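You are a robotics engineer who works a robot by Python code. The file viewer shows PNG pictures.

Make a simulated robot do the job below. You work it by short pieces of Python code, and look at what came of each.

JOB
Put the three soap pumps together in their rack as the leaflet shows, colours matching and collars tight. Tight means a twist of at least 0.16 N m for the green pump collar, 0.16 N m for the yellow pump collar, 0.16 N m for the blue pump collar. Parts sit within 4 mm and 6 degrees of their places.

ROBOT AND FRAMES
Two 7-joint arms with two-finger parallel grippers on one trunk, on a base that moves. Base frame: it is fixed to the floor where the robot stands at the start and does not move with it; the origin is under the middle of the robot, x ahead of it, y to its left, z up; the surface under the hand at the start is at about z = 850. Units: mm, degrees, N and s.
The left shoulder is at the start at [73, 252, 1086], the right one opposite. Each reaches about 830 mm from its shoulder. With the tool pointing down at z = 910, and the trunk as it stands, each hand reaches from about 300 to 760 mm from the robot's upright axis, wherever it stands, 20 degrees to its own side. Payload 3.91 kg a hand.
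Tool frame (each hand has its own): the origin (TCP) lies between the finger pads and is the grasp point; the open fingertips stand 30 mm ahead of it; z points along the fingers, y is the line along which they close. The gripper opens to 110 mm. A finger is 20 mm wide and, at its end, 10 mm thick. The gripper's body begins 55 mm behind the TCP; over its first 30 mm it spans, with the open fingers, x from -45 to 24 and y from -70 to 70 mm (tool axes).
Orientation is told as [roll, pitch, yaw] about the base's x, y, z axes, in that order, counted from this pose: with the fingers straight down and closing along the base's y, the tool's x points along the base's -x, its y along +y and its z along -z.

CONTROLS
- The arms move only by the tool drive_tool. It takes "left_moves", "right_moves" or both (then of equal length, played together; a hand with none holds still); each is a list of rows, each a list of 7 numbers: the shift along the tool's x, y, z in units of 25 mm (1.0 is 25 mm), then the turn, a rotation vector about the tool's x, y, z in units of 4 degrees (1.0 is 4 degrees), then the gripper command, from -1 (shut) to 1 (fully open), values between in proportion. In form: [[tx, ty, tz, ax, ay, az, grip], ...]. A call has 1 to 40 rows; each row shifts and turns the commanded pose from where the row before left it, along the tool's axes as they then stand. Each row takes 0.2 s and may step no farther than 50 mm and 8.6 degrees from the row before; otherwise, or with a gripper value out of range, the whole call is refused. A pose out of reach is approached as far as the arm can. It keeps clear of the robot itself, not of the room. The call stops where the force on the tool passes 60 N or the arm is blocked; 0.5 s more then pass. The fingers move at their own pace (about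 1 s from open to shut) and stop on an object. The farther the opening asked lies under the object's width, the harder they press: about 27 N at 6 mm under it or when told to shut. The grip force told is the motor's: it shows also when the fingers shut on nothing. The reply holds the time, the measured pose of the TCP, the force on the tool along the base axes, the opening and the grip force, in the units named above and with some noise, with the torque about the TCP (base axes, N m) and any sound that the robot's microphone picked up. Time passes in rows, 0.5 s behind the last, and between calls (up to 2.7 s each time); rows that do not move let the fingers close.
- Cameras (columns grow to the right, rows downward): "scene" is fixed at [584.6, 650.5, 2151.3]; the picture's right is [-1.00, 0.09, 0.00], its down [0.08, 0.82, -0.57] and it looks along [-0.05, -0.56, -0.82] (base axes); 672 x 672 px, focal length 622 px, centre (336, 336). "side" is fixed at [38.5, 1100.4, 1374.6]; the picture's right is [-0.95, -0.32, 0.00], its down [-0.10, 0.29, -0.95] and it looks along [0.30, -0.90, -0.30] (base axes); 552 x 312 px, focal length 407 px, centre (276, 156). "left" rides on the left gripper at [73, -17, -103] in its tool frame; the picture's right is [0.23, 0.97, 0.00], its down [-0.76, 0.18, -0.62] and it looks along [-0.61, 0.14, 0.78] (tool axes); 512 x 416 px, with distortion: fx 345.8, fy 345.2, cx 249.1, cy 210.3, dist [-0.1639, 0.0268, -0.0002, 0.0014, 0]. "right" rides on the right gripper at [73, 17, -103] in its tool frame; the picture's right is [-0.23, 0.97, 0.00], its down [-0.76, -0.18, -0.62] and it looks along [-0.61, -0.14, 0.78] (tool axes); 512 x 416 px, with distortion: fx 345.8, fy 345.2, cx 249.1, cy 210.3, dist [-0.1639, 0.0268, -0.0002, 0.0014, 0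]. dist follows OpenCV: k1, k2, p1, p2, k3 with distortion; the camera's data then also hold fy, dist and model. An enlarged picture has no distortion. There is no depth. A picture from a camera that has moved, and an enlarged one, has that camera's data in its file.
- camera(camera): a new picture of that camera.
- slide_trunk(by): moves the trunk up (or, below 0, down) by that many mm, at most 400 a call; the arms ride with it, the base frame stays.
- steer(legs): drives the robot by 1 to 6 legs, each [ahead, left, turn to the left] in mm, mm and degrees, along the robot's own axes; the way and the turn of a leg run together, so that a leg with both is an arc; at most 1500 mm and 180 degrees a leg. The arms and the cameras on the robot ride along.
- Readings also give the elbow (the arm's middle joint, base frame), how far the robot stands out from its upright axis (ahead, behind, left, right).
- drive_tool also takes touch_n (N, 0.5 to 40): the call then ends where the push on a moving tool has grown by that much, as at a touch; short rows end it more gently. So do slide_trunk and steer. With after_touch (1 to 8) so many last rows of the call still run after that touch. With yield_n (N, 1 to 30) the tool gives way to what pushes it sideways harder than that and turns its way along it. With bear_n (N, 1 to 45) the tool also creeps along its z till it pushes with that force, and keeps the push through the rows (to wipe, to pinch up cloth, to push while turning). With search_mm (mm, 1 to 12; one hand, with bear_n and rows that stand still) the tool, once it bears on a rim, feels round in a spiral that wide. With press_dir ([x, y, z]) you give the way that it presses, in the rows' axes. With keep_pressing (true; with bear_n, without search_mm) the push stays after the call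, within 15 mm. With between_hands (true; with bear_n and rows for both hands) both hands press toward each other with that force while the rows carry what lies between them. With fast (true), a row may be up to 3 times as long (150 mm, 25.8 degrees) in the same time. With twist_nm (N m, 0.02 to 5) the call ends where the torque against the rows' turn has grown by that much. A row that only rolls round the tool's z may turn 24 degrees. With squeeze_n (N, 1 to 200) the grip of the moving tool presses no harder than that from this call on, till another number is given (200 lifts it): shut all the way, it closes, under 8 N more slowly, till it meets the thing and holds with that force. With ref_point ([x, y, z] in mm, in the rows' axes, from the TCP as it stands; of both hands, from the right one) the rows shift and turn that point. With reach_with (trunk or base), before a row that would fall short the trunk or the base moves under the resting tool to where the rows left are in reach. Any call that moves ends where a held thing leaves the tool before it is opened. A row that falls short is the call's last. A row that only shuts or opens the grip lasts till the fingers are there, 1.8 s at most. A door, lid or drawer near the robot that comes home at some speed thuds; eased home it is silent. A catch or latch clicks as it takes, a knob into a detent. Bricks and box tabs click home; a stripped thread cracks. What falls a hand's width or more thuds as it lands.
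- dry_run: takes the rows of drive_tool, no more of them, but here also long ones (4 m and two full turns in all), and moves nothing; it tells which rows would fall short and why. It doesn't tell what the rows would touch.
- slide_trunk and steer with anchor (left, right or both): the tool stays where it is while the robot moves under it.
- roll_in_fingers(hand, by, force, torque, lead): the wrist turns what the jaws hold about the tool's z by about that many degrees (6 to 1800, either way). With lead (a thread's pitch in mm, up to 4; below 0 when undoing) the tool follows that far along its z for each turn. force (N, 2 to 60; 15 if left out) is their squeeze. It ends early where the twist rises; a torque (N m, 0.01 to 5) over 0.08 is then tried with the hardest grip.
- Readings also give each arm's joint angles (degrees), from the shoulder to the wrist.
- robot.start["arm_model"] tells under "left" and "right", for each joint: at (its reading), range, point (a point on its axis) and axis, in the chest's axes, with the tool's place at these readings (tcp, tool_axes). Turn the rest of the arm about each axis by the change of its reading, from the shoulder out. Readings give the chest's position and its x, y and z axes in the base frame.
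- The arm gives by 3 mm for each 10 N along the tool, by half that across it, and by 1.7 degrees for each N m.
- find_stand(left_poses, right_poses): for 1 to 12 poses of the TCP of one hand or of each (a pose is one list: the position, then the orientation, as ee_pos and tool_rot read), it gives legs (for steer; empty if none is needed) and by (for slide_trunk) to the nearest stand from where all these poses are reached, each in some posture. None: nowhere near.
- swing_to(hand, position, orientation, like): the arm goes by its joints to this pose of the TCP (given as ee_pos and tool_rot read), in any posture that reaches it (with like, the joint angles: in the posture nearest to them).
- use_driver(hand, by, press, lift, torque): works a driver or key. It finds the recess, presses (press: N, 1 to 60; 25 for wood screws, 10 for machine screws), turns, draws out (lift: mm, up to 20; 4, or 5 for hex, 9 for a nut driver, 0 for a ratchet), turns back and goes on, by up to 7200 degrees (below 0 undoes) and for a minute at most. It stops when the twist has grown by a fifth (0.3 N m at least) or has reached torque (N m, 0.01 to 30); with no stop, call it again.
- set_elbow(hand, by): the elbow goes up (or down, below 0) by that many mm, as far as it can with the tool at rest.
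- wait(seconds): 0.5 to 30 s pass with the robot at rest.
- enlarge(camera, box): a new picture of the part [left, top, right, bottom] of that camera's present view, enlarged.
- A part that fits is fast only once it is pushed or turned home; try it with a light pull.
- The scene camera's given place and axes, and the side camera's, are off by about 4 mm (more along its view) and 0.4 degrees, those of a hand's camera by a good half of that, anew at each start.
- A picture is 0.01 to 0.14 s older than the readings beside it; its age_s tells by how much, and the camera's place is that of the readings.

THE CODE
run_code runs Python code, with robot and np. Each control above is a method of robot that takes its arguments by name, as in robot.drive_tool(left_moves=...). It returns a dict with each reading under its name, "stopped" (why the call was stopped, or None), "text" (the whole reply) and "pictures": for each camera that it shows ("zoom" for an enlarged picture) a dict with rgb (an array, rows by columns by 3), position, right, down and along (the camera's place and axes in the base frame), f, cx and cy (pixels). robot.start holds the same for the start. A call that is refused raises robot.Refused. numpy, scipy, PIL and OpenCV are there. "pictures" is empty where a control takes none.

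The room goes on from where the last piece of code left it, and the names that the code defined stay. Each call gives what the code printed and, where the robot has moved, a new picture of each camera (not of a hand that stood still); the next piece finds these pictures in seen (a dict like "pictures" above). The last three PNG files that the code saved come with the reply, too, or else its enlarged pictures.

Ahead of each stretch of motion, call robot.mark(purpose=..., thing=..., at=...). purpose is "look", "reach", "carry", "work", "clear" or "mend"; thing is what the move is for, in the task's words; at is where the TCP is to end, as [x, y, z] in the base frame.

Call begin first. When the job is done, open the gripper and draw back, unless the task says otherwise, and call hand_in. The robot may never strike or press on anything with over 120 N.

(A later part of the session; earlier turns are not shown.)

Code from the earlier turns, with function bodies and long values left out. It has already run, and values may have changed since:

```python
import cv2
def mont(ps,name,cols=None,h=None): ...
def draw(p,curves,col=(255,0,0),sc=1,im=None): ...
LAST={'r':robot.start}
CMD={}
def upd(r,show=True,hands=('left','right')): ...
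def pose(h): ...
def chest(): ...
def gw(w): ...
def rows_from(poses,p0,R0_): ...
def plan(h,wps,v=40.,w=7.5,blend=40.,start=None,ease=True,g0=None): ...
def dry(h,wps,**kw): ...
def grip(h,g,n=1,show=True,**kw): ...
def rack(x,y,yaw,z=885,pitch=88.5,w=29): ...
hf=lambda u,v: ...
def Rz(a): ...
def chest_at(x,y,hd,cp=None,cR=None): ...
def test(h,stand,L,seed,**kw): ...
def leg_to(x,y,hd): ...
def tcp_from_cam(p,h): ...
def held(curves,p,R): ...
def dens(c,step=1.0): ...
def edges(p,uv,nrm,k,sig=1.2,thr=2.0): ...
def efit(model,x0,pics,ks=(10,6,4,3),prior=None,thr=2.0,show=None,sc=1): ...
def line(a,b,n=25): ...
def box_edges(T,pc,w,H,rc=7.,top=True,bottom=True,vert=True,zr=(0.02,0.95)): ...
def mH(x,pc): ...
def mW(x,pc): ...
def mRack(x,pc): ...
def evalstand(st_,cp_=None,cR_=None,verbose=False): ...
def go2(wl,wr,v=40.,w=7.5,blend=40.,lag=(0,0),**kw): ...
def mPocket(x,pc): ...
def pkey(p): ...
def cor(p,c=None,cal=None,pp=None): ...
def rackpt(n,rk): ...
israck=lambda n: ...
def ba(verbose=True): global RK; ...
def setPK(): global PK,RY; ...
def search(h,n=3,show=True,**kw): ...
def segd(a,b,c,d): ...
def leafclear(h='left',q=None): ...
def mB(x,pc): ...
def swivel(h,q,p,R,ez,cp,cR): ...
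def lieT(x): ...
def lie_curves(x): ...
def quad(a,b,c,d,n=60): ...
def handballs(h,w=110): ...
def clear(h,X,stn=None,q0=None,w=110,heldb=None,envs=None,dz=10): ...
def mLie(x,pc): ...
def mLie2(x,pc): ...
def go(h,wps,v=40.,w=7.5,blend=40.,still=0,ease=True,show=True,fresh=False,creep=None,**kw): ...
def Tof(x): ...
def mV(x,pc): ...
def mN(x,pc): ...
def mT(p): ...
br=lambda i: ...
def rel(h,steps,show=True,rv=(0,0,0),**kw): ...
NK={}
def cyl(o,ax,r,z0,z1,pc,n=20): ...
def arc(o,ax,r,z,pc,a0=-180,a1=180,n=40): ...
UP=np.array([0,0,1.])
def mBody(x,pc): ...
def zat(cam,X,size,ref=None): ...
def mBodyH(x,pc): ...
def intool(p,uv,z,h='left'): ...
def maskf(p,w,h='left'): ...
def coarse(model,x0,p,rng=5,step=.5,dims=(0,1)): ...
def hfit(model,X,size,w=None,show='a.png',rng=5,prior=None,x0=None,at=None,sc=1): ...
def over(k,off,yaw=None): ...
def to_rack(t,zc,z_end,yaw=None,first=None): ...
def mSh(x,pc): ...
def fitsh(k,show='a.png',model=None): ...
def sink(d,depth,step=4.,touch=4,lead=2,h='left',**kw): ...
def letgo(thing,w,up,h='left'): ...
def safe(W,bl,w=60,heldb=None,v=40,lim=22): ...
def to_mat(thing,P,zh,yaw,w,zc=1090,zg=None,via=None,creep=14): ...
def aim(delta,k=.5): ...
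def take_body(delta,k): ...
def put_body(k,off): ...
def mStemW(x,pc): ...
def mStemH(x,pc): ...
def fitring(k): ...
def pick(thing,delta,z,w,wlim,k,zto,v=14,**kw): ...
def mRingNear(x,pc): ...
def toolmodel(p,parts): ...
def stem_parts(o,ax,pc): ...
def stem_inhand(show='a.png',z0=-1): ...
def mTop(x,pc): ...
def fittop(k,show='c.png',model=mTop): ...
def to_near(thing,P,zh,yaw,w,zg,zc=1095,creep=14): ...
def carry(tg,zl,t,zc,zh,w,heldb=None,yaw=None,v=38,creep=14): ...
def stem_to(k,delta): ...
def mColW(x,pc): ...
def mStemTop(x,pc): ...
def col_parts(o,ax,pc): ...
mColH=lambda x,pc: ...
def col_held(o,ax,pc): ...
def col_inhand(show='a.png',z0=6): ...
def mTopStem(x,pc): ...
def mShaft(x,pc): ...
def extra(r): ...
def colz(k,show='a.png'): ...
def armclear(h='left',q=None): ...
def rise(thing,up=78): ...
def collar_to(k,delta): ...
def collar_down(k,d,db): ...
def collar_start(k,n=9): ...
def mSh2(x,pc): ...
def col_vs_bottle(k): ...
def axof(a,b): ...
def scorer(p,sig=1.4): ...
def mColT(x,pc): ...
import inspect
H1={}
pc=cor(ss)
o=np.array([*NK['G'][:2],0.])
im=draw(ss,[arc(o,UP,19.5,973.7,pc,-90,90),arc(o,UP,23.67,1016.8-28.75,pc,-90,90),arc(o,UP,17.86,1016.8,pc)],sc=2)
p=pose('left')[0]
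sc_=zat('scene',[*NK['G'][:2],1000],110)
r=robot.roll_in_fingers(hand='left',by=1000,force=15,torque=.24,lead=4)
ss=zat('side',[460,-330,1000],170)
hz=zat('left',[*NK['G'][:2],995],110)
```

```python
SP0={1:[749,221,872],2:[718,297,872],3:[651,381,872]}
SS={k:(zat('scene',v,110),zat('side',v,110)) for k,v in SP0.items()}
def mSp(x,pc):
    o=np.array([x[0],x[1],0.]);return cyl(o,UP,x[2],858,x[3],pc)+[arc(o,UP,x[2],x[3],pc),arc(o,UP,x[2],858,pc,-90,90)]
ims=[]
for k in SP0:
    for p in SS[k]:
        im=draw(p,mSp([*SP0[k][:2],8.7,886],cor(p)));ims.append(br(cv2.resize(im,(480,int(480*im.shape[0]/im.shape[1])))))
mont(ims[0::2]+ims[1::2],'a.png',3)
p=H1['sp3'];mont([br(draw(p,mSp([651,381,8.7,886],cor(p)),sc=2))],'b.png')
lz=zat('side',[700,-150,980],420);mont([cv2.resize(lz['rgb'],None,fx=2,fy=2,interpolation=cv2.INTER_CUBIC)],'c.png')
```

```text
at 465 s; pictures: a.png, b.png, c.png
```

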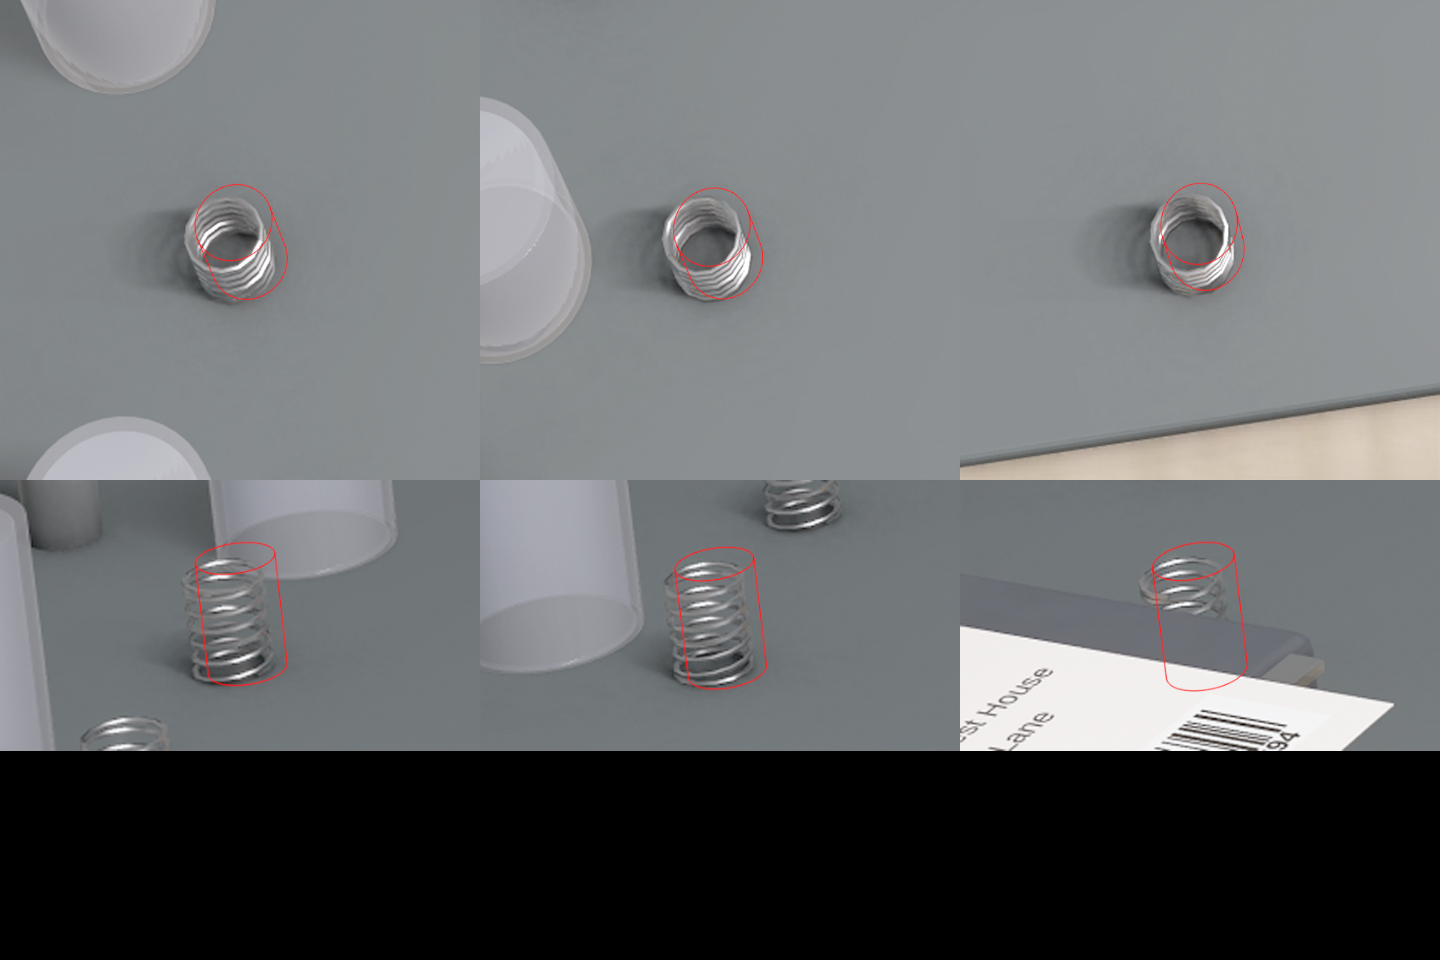

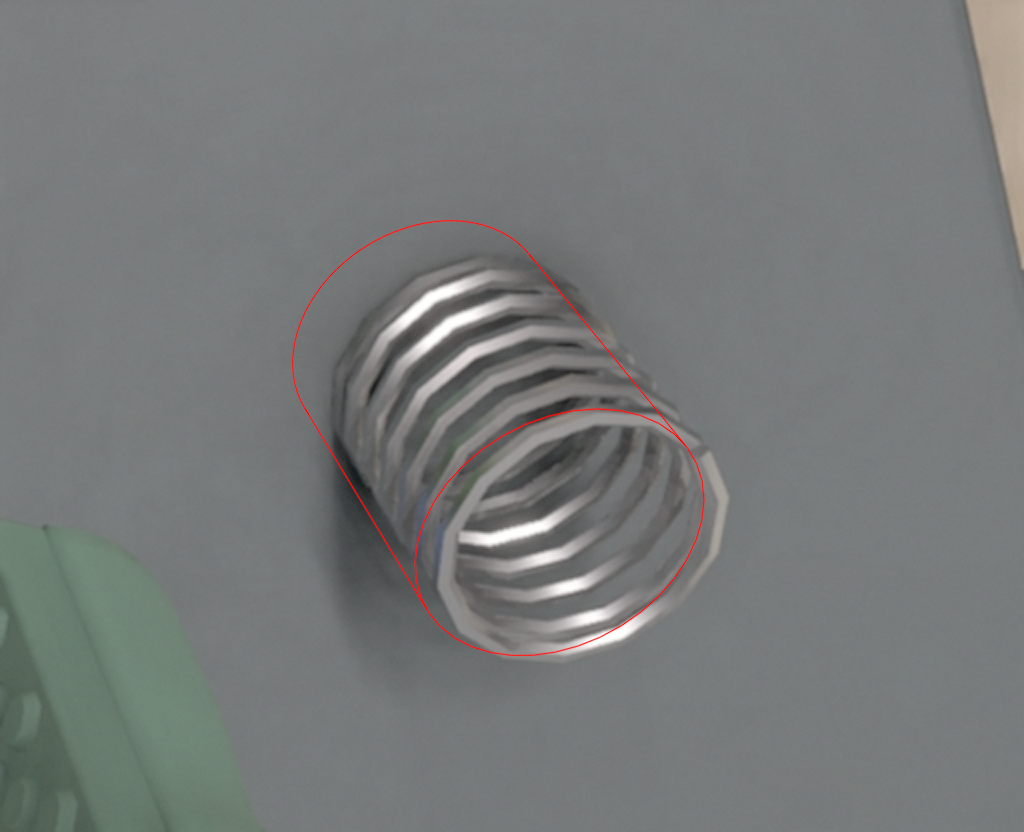

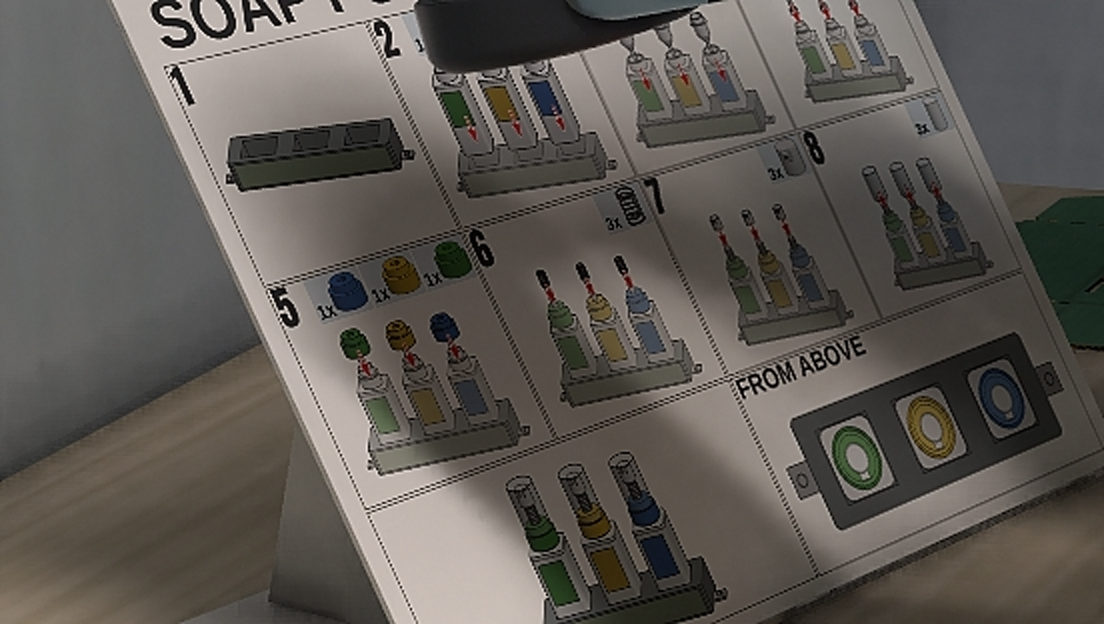

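```python
def spr_parts(o,ax,pc,R=8.9,H=24):
    return [arc(o,ax,R,-.6,pc,70,290,60),arc(o,ax,R-1.3,-.6,pc,-70,70,30),arc(o,ax,R,-H+.6,pc,-70,70,30)]
def mSpF(x,pc): return spr_parts(np.array(x[:3]),UP,pc,x[3],x[2]-858)
p=H1['sp3'];x=coarse(mSpF,[653.5,381.5,882,8.9],p,3);x=efit(mSpF,x,[p],ks=(6,4,3),thr=.6,show='a.png',sc=2,prior=[3,3,2,.5])
def mSpS(x,pc):
    o=np.array([x[0],x[1],882.]);return [arc(o,UP,8.9,-.6,pc,70,290,60),arc(o,UP,8.9,-23.4,pc,-70,70,30)]
SP={};ims=[]
for k,x0 in {1:[752,221.5],2:[721,297.5],3:[653.5,381.5]}.items():
    p=SS[k][0];x=coarse(mSpS,x0,p,2,.4);x=efit(mSpS,x,[p],ks=(4,3),thr=.6);SP[k]=np.array([*x,882.]);ims.append(br(draw(p,mSpS(x,cor(p)))[136:536,136:536]))
mont(ims,'b.png',3);print(SP)
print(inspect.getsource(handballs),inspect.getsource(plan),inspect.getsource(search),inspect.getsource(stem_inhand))
```

```text
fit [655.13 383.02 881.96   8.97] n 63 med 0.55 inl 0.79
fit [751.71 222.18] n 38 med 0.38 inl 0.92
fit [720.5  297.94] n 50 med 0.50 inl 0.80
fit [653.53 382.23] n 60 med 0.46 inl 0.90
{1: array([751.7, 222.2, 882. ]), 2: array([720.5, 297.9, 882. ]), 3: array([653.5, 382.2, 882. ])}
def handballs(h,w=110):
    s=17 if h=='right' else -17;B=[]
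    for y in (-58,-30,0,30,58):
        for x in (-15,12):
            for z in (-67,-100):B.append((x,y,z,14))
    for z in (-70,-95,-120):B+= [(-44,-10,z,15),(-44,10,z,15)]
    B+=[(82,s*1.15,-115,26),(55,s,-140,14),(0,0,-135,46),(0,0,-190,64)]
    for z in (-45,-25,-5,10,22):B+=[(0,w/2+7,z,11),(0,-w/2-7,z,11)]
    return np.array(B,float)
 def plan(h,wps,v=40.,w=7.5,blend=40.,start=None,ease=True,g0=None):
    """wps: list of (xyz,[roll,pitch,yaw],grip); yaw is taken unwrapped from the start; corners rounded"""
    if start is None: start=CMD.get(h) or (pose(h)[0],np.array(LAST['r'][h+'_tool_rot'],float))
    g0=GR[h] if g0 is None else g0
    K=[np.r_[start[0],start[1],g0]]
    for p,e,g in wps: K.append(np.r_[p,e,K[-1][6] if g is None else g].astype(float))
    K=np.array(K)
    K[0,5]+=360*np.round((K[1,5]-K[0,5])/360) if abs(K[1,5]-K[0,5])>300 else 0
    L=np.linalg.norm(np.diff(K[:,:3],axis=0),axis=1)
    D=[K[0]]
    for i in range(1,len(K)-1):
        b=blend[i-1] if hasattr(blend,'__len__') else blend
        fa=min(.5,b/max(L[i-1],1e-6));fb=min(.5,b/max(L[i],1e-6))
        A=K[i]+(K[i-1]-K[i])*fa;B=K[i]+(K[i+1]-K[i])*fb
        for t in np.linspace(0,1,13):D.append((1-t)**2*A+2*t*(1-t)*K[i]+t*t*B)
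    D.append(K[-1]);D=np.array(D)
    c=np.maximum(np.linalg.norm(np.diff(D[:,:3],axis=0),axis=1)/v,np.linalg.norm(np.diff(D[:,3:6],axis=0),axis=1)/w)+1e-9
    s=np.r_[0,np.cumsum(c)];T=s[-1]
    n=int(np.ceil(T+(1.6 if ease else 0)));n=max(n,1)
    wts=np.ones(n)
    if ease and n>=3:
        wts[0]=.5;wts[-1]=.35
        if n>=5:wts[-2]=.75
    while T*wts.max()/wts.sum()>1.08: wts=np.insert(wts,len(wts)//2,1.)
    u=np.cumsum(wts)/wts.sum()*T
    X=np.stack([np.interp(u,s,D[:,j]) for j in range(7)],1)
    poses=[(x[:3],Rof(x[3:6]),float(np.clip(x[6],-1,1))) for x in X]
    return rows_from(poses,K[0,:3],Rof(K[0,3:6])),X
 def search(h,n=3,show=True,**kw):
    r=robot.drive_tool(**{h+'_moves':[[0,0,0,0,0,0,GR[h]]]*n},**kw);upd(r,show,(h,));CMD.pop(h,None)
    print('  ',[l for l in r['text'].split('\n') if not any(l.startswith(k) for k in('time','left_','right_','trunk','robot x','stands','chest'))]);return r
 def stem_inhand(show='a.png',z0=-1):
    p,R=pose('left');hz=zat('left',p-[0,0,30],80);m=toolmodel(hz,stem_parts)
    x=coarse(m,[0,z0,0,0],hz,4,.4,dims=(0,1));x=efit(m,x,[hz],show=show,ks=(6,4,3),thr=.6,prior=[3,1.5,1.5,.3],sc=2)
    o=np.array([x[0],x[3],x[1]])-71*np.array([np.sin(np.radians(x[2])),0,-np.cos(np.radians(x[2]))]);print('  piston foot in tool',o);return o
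at 465 s; pictures: a.png, b.png
```

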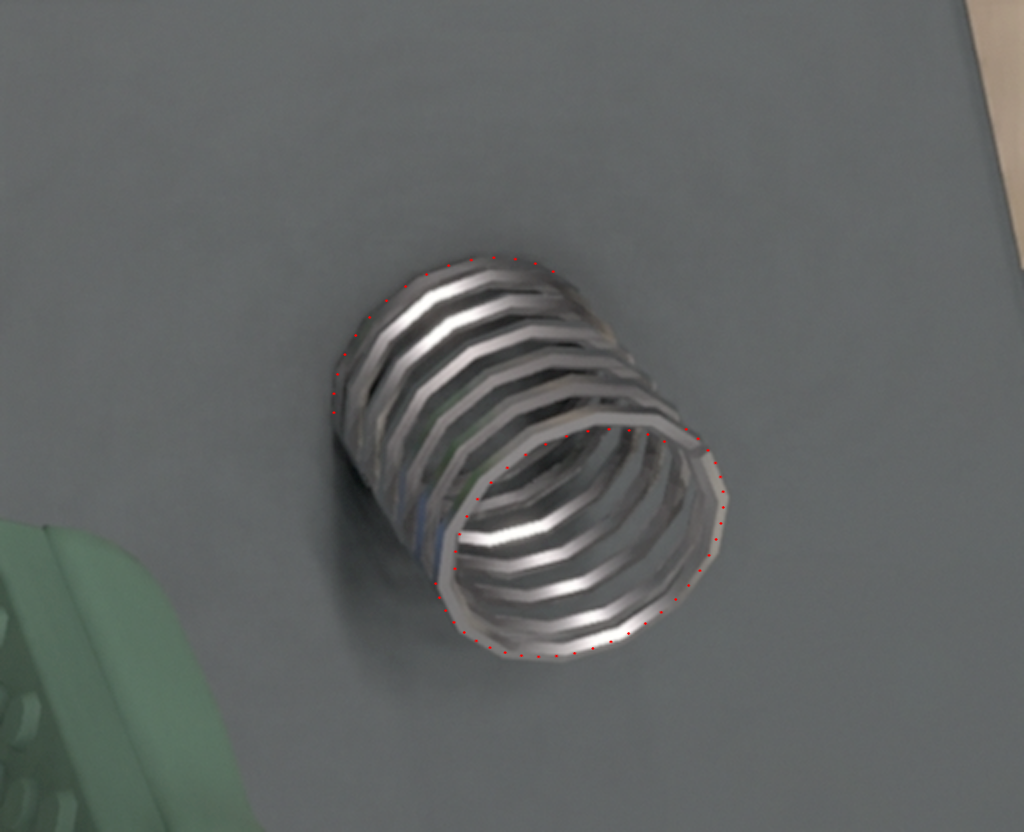

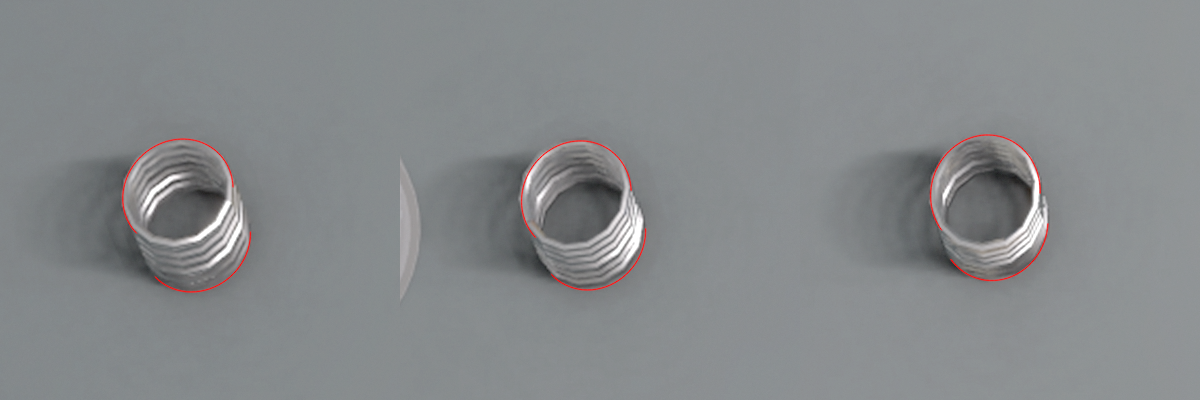

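```python
def mSpH(x,pc): return spr_parts(np.array(x[:3]),UP,pc,8.95,24)
r=rise('green pump collar',80)
b=SP[1];r=to_mat('spring',b,931,-60,34,zc=1095,zg=894)
x,pt,Rt,hz=hfit(mSpH,b,50,at=b-[0,0,10],rng=4,prior=[4,4,1],sc=2)
mont([br(zat('side',[460,-330,1000],190)['rgb']),br(zat('scene',[460,-365,1000],260)['rgb'])],'b.png')
```

```text
t 466.4 stopped None
 left p[457.8, -275.1, 1094.8] rot[0.1, 0.3, 159.8] F[0.1, 0.9, 0.0] T[0.0, 0.01, -0.01] w70.2 g0.1 q[101, 26, -79, 128, 95, -99, -67]
  off [ 1.   2.1 -0.4] rows 5 elbow [641.7, -36.2, 1235.3]
  leaflet 97; 22 every row is in reach
t 471.7 stopped None
 left p[751.1, 223.8, 930.4] rot[0.1, 0.1, -59.7] F[-0.8, -0.2, -1.1] T[-0.01, 0.01, -0.01] w34.2 g0.0 q[81, 96, -91, 90, 92, -67, -35]
  off [-0.6  1.6 -0.6] rows 25 elbow [480.0, 313.8, 1238.5]
fit [752.25 221.62 881.48] n 81 med 0.49 inl 0.91
  cam tcp [750.5 223.6 929.7] part-tcp [  1.7  -2.  -48.2] in tool [-2.6  0.4 48.2]
at 472 s; pictures: scene, left, side, a.png, b.png
```

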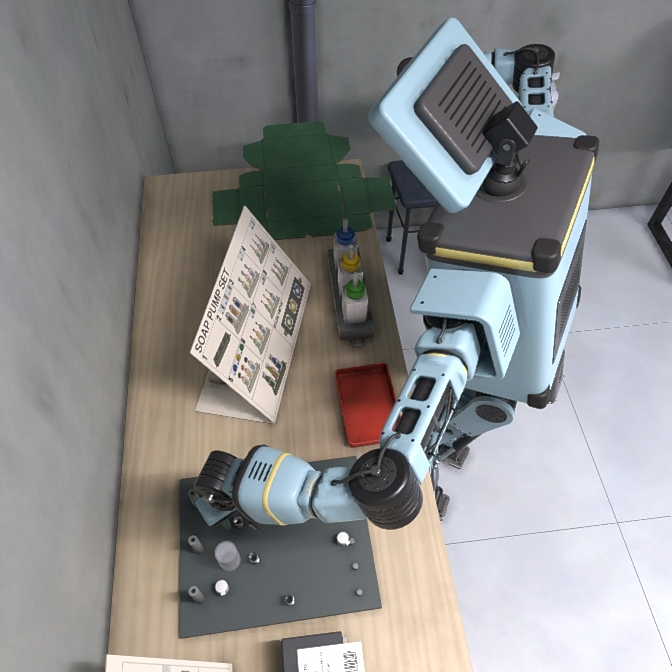

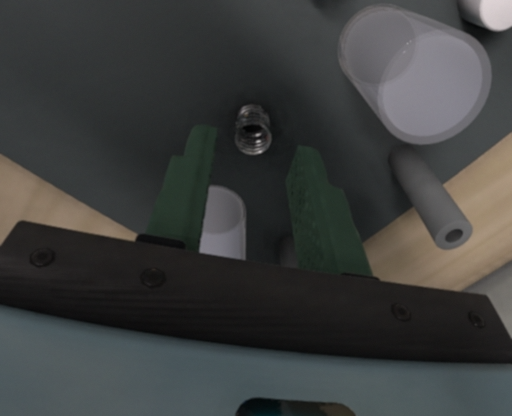

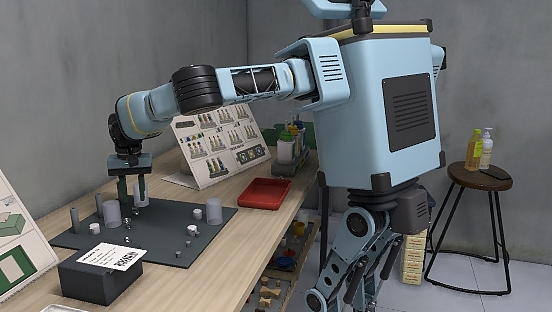

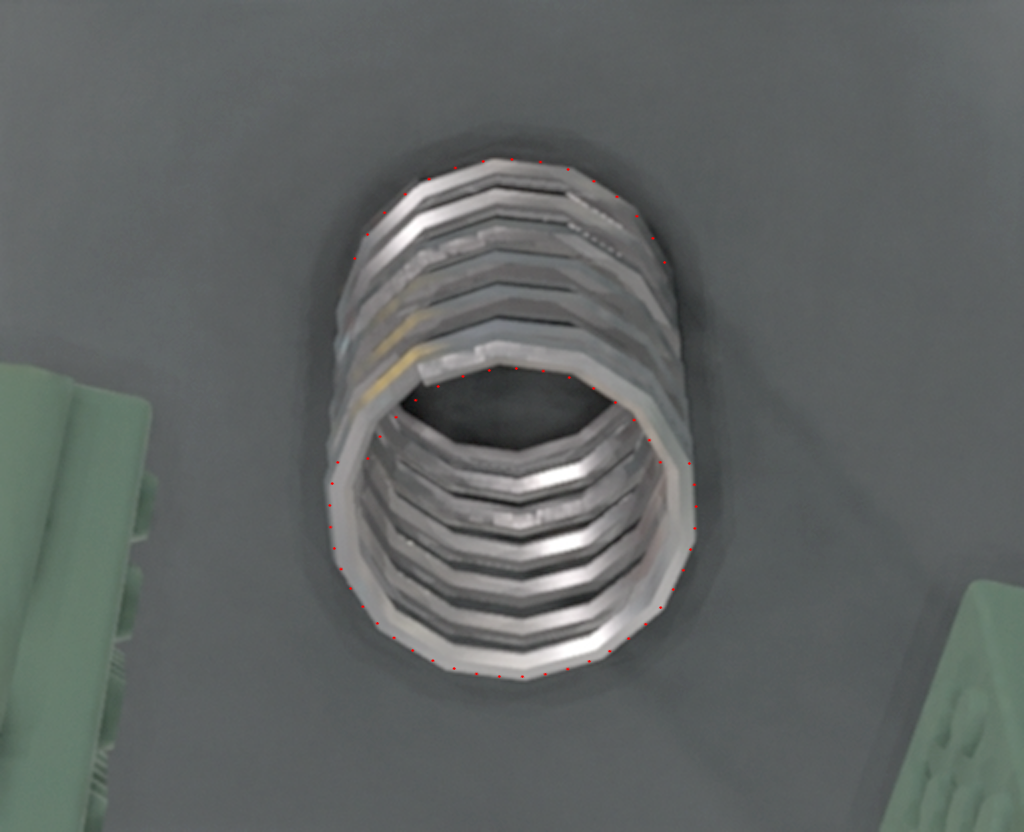

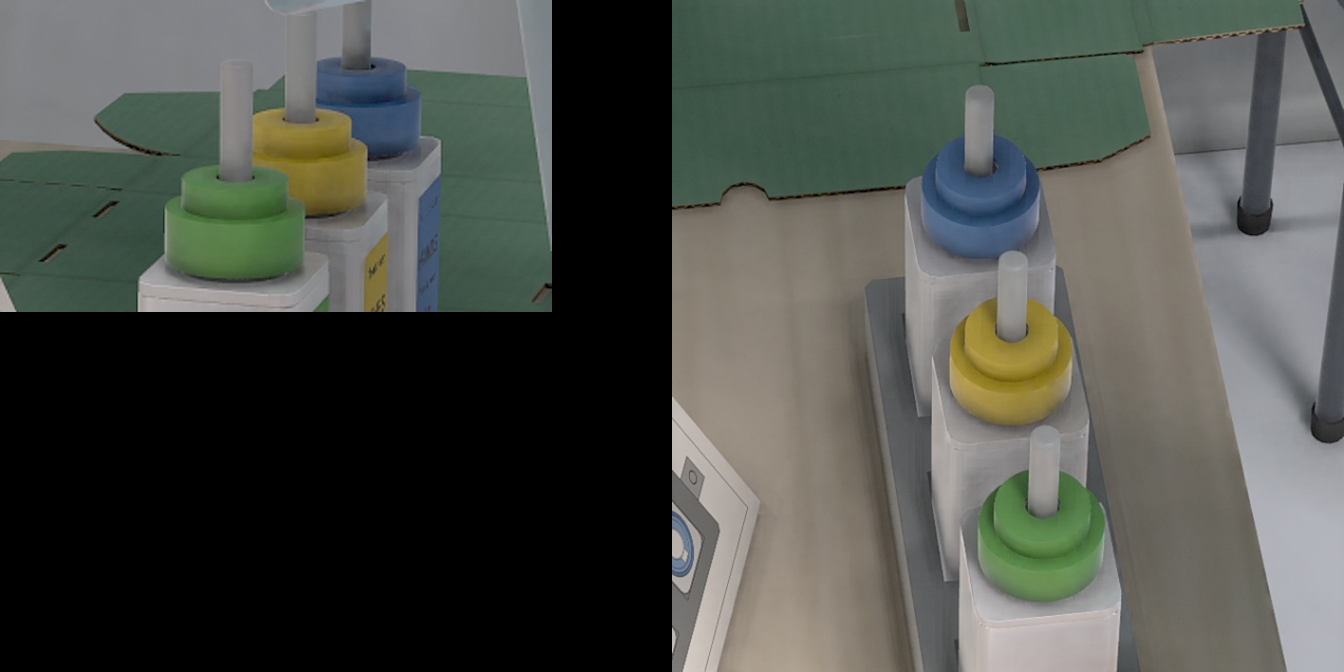

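```python
xs1,pts1=x.copy(),pt.copy()
CT={};ST={};ims=[]
for k in 'GYB':
    ps=[zat('scene',[*NK[k][:2],1012],110),zat('side',[*NK[k][:2],1012],130)]
    x=efit(mColT,[*NK[k][:2],1005.5,0,0],ps,ks=(10,6,4,3),thr=.6,prior=[3,3,3,1,1]);CT[k]=x[:3]
    s=efit(mStemTop,[x[0],x[1],1045],ps,ks=(12,6,4,3),thr=.6,prior=[3,2,3]);ST[k]=s
    for p in ps:
        im=draw(p,mColT(x,cor(p))+mStemTop(s,cor(p)));ims.append(br(cv2.resize(im,(490,int(490*im.shape[0]/im.shape[1])))))
mont(ims[0::2]+ims[1::2],'a.png',3);print(CT,ST)
```

```text
fit [ 457.34 -277.18 1004.3     0.17    0.17] n 169 med 0.35 inl 0.95
fit [ 457.26 -276.65 1045.01] n 87 med 0.26 inl 0.99
fit [ 459.94 -363.58 1005.53    0.17    0.09] n 136 med 0.21 inl 0.99
fit [ 460.17 -362.29 1046.44] n 107 med 0.45 inl 0.98
fit [ 462.91 -452.61 1003.91    0.05    0.09] n 167 med 0.18 inl 0.96
fit [ 464.06 -450.49 1046.2 ] n 82 med 0.15 inl 0.99
{'G': array([ 457.3, -277.2, 1004.3]), 'Y': array([ 459.9, -363.6, 1005.5]), 'B': array([ 462.9, -452.6, 1003.9])} {'G': array([ 457.3, -276.6, 1045. ]), 'Y': array([ 460.2, -362.3, 1046.4]), 'B': array([ 464.1, -450.5, 1046.2])}
at 472 s; pictures: a.png
```

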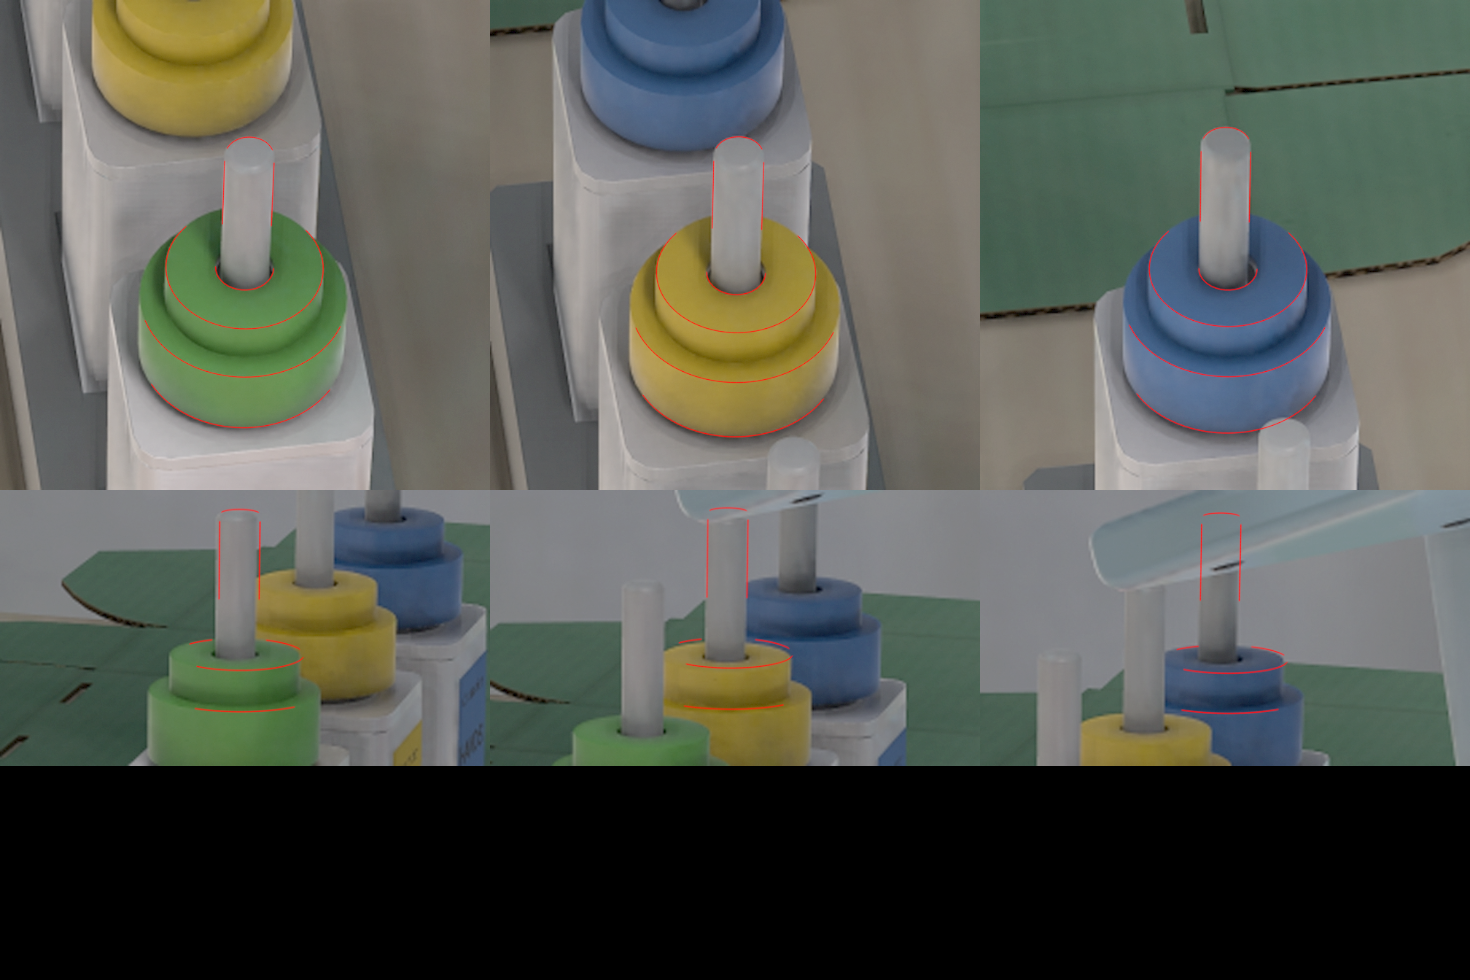

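```python
def spr_inhand(show='a.png',z0=12):
    p,R=pose('left');hz=zat('left',p-[0,0,22],50);maskf(hz,LAST['r']['left_width']);m=toolmodel(hz,lambda o,ax,pc:[arc(o,ax,8.95,-.6,pc,125,235,50),arc(o,ax,7.65,-.6,pc,-70,70,40),arc(o,ax,8.95,-23.4,pc,-60,60,40)])
    x=coarse(m,[0,z0,0,0],hz,3,.3,dims=(0,1));x=efit(m,x,[hz],show=show,ks=(6,4,3),thr=.6,prior=[3,1,1.5,.3],sc=2)
    o=np.array([x[0],x[3],x[1]])-24*np.array([np.sin(np.radians(x[2])),0,-np.cos(np.radians(x[2]))]);print('  spring foot in tool',o);return o
tg=pick('spring',xs1-pts1,894,27,(14,19.5),'B',1040,squeeze_n=10)
off=spr_inhand()
```

```text
t 473.0 stopped None
 left p[753.3, 222.2, 894.1] rot[0.0, 0.1, -59.8] F[0.4, 1.1, 0.8] T[0.01, 0.0, 0.01] w27.9 g0.1 q[78, 93, -93, 87, 93, -62, -36]
  off [0.2 1.2 0.1] rows 5 elbow [493.8, 303.5, 1230.1]
t 474.5 stopped None
 left p[753.2, 222.2, 894.1] rot[0.0, 0.1, -59.8] F[-0.7, 0.3, -0.8] T[-0.03, 0.01, 0.02] w17.9 g8.4 q[78, 93, -93, 87, 93, -62, -36]
fit [ 0.07 10.7   0.65  0.09] n 81 med 0.44 inl 0.95
  spring foot in tool [-0.2  0.1 34.7]
at 475 s; pictures: scene, left, side, a.png
```

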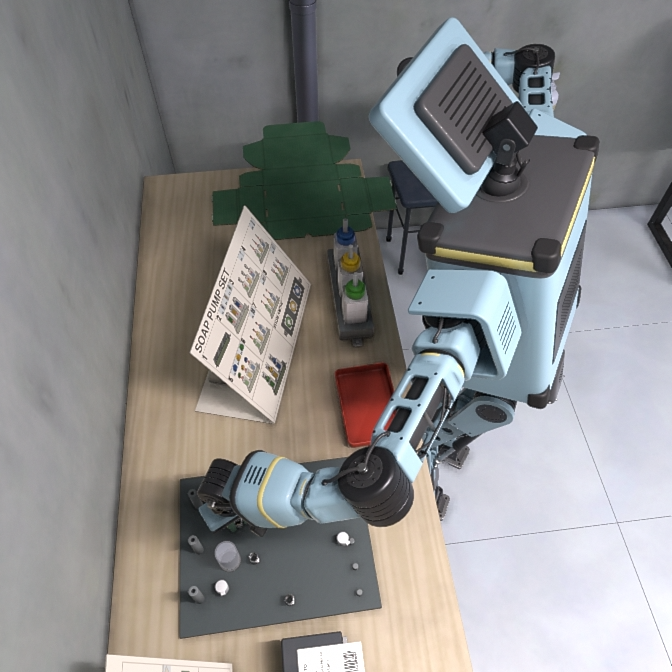

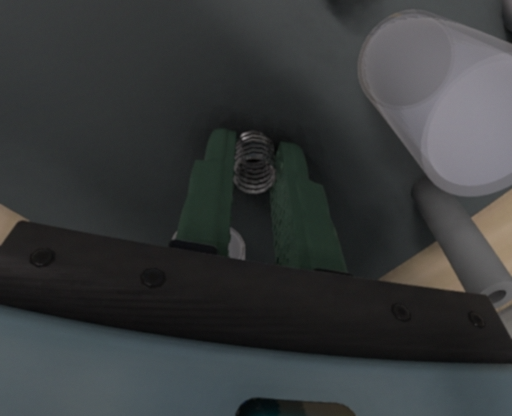

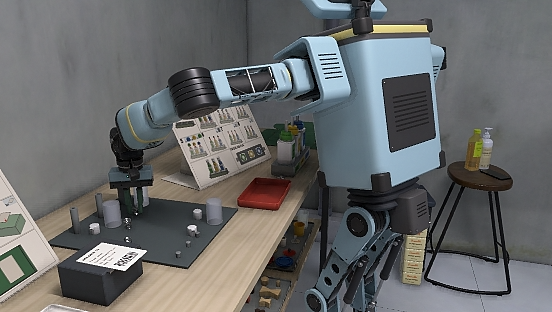

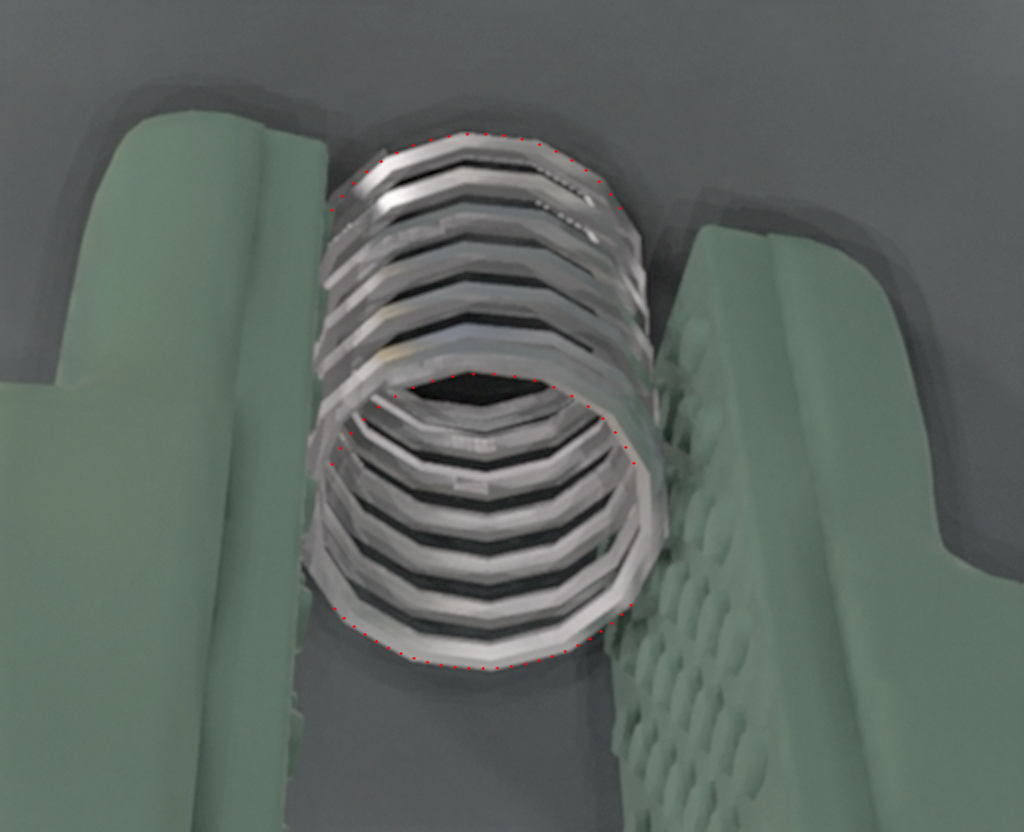

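```python
def mColR(x,pc):
    o=np.array(x[:3]);return [arc(o,UP,17.86,0,pc,-100,100,50),arc(o,UP,23.67,-10.16,pc,-80,80,50),arc(o,UP,23.67,-28.75,pc,-50,50),arc(o,UP,6.9,0,pc,-70,70,20)]
def mStemR(x,pc):
    o=np.array(x[:3]);return cyl(o,UP,5.5,-12,-36,pc,25)+[arc(o,UP,5.5,-1.2,pc,-50,50,30)]
def rackfit(k,off,show='b.png',sm=mStemR):
    hz=zat('left',[*CT[k][:2],1012],75);maskf(hz,LAST['r']['left_width']);pt,Rt=tcp_from_cam(hz,'left')
    x=coarse(mColR,[*CT[k][:2],1004.3],hz,4);x=efit(mColR,x,[hz],ks=(8,5,3),thr=.6,prior=[3,3,1.5])
    s=efit(sm,x+[*(ST[k][:2]-CT[k][:2])*.7,41],[hz],ks=(10,6,4),thr=.5,prior=[1.5,1.5,.05])
    c=pt+Rt@off;print('collar-part',x[:2]-c[:2],'stem-part',s[:2]-c[:2],'part foot over stem top %.1f'%(c[2]-s[2]))
    im=draw(hz,mColR(x,cor(hz))+sm(s,cor(hz)),sc=2);mont([br(im)],show);return x[:2]-c[:2],s[:2]-c[:2],c[2]-s[2]
k='B';t=over(k,off)+ST[k][:2]-NK[k][:2]
r=carry(tg,1005,t,1135,1096,20,np.array([(0,0,24,14)]))
off=spr_inhand();dc,ds,h=rackfit(k,off)
mont([br(zat('scene',[*NK[k][:2],1055],100)['rgb']),br(zat('side',[*NK[k][:2],1050],150)['rgb'])],'c.png')
```

```text
leaflet 107; 25 every row is in reach
t 480.8 stopped None
 left p[466.2, -451.3, 1094.7] rot[0.1, 0.2, -87.9] F[-0.7, 0.3, -1.1] T[0.01, 0.02, 0.04] w17.9 g8.2 q[105, 0, -84, 89, 92, -96, 31]
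  off [ 2.2 -1.  -1.3] rows 28 elbow [586.1, -168.3, 1251.1]
fit [-0.89 14.38  0.27  0.25] n 49 med 0.43 inl 0.86
  spring foot in tool [-1.   0.2 38.4]
fit [ 462.81 -451.97 1007.25] n 116 med 0.34 inl 0.94
fit [ 463.56 -451.39 1048.24] n 72 med 0.30 inl 1.00
collar-part [-2.7 -1. ] stem-part [-1.9 -0.5] part foot over stem top 6.7
at 481 s; pictures: scene, left, side, a.png, b.png, c.png
```

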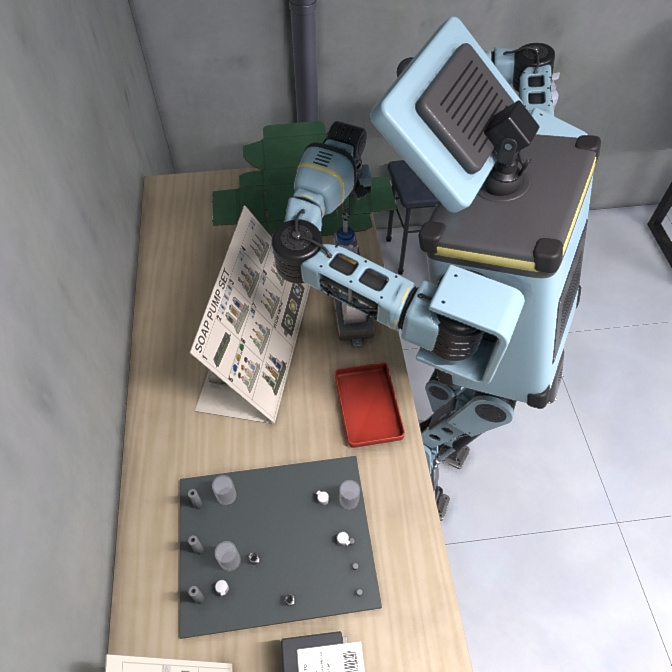

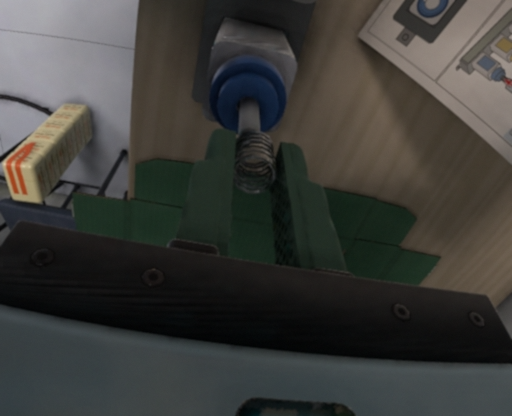

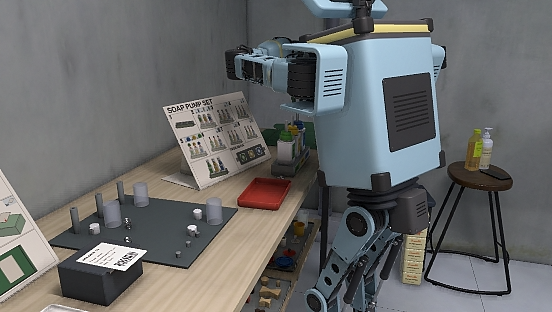

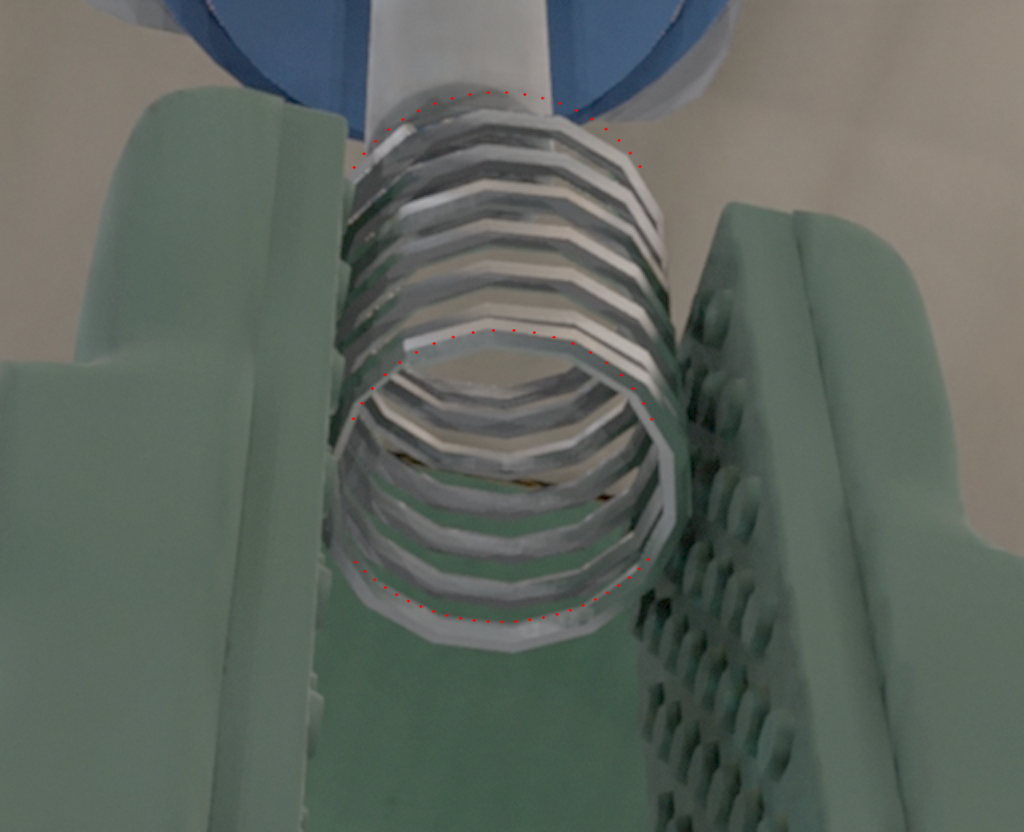

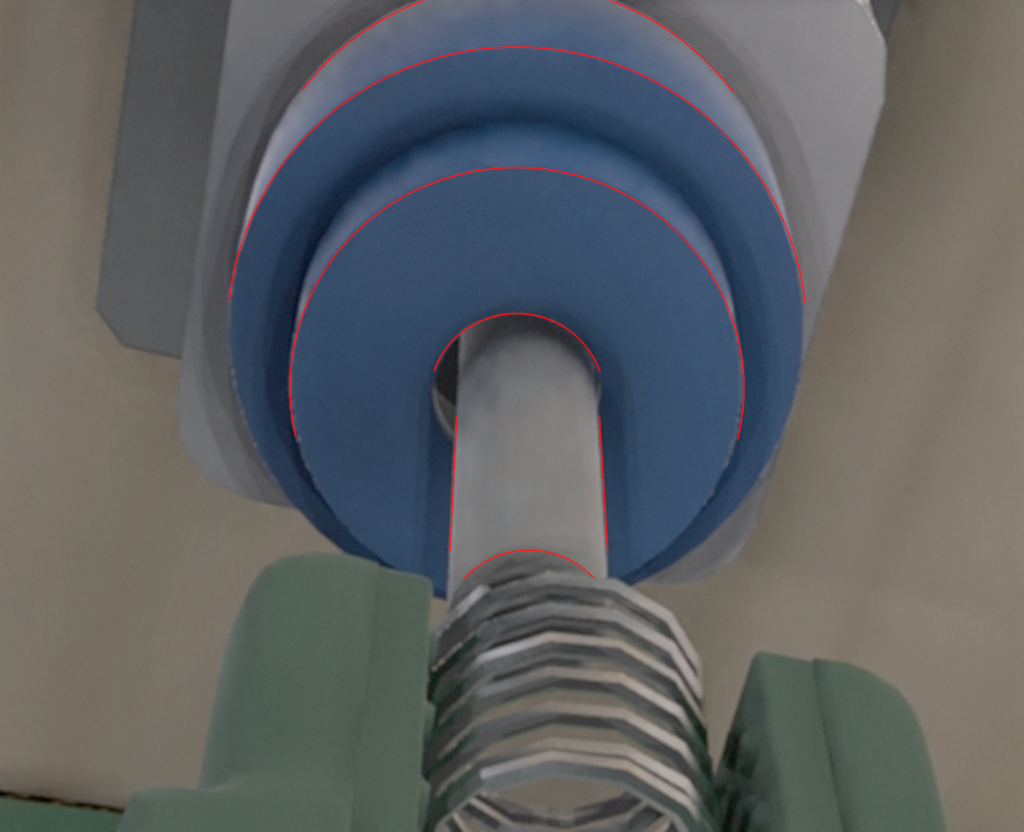

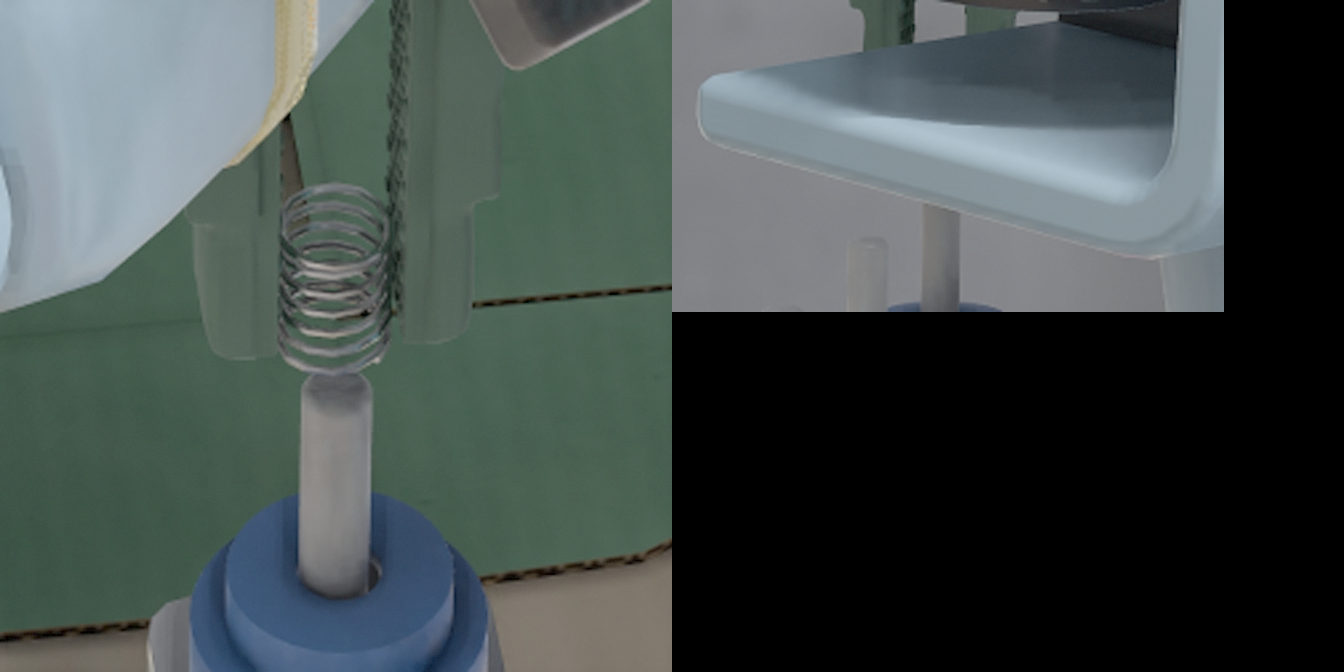

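```python
def spring_down(k,d1,d2,zt):
    c=CMD['left'][0][:2];a=aim(d1,.4)-c;b=aim(d2,.4)-c;D=pose('left')[0][2]-zt+3
    st=[(a[0]*.5,a[1]*.5,-2,0),(*a,-5,0)]+[(*(a+(b-a)*np.clip((z-22)/20,0,1)),-z,0) for z in np.arange(9.5,D+4,4.5)]
    r=rel('left',st,touch_n=2);z=pose('left')[0][2];print('z',z,'expected',zt)
    mont([br(zat('scene',[*NK[k][:2],1020],100)['rgb']),br(zat('left',[*NK[k][:2],1015],70)['rgb'])],'a.png');return z
z=spring_down('B',[-1.7,-1.0],[-2.3,-1.5],1039.3)
```

```text
t 484.2 stopped stopped in row 14 (left hand): the force on the tool changed by as much as was asked; the commanded pose now lies on the row's line, as far along as the tool got
 left p[464.9, -451.3, 1041.8] rot[0.1, 0.3, -88.0] F[1.1, 0.1, 0.2] T[0.02, -0.01, 0.01] w17.9 g7.9 q[100, 0, -88, 89, 87, -93, 31]
z 1041.8 expected 1039.3
at 484 s; pictures: scene, left, side, a.png
```

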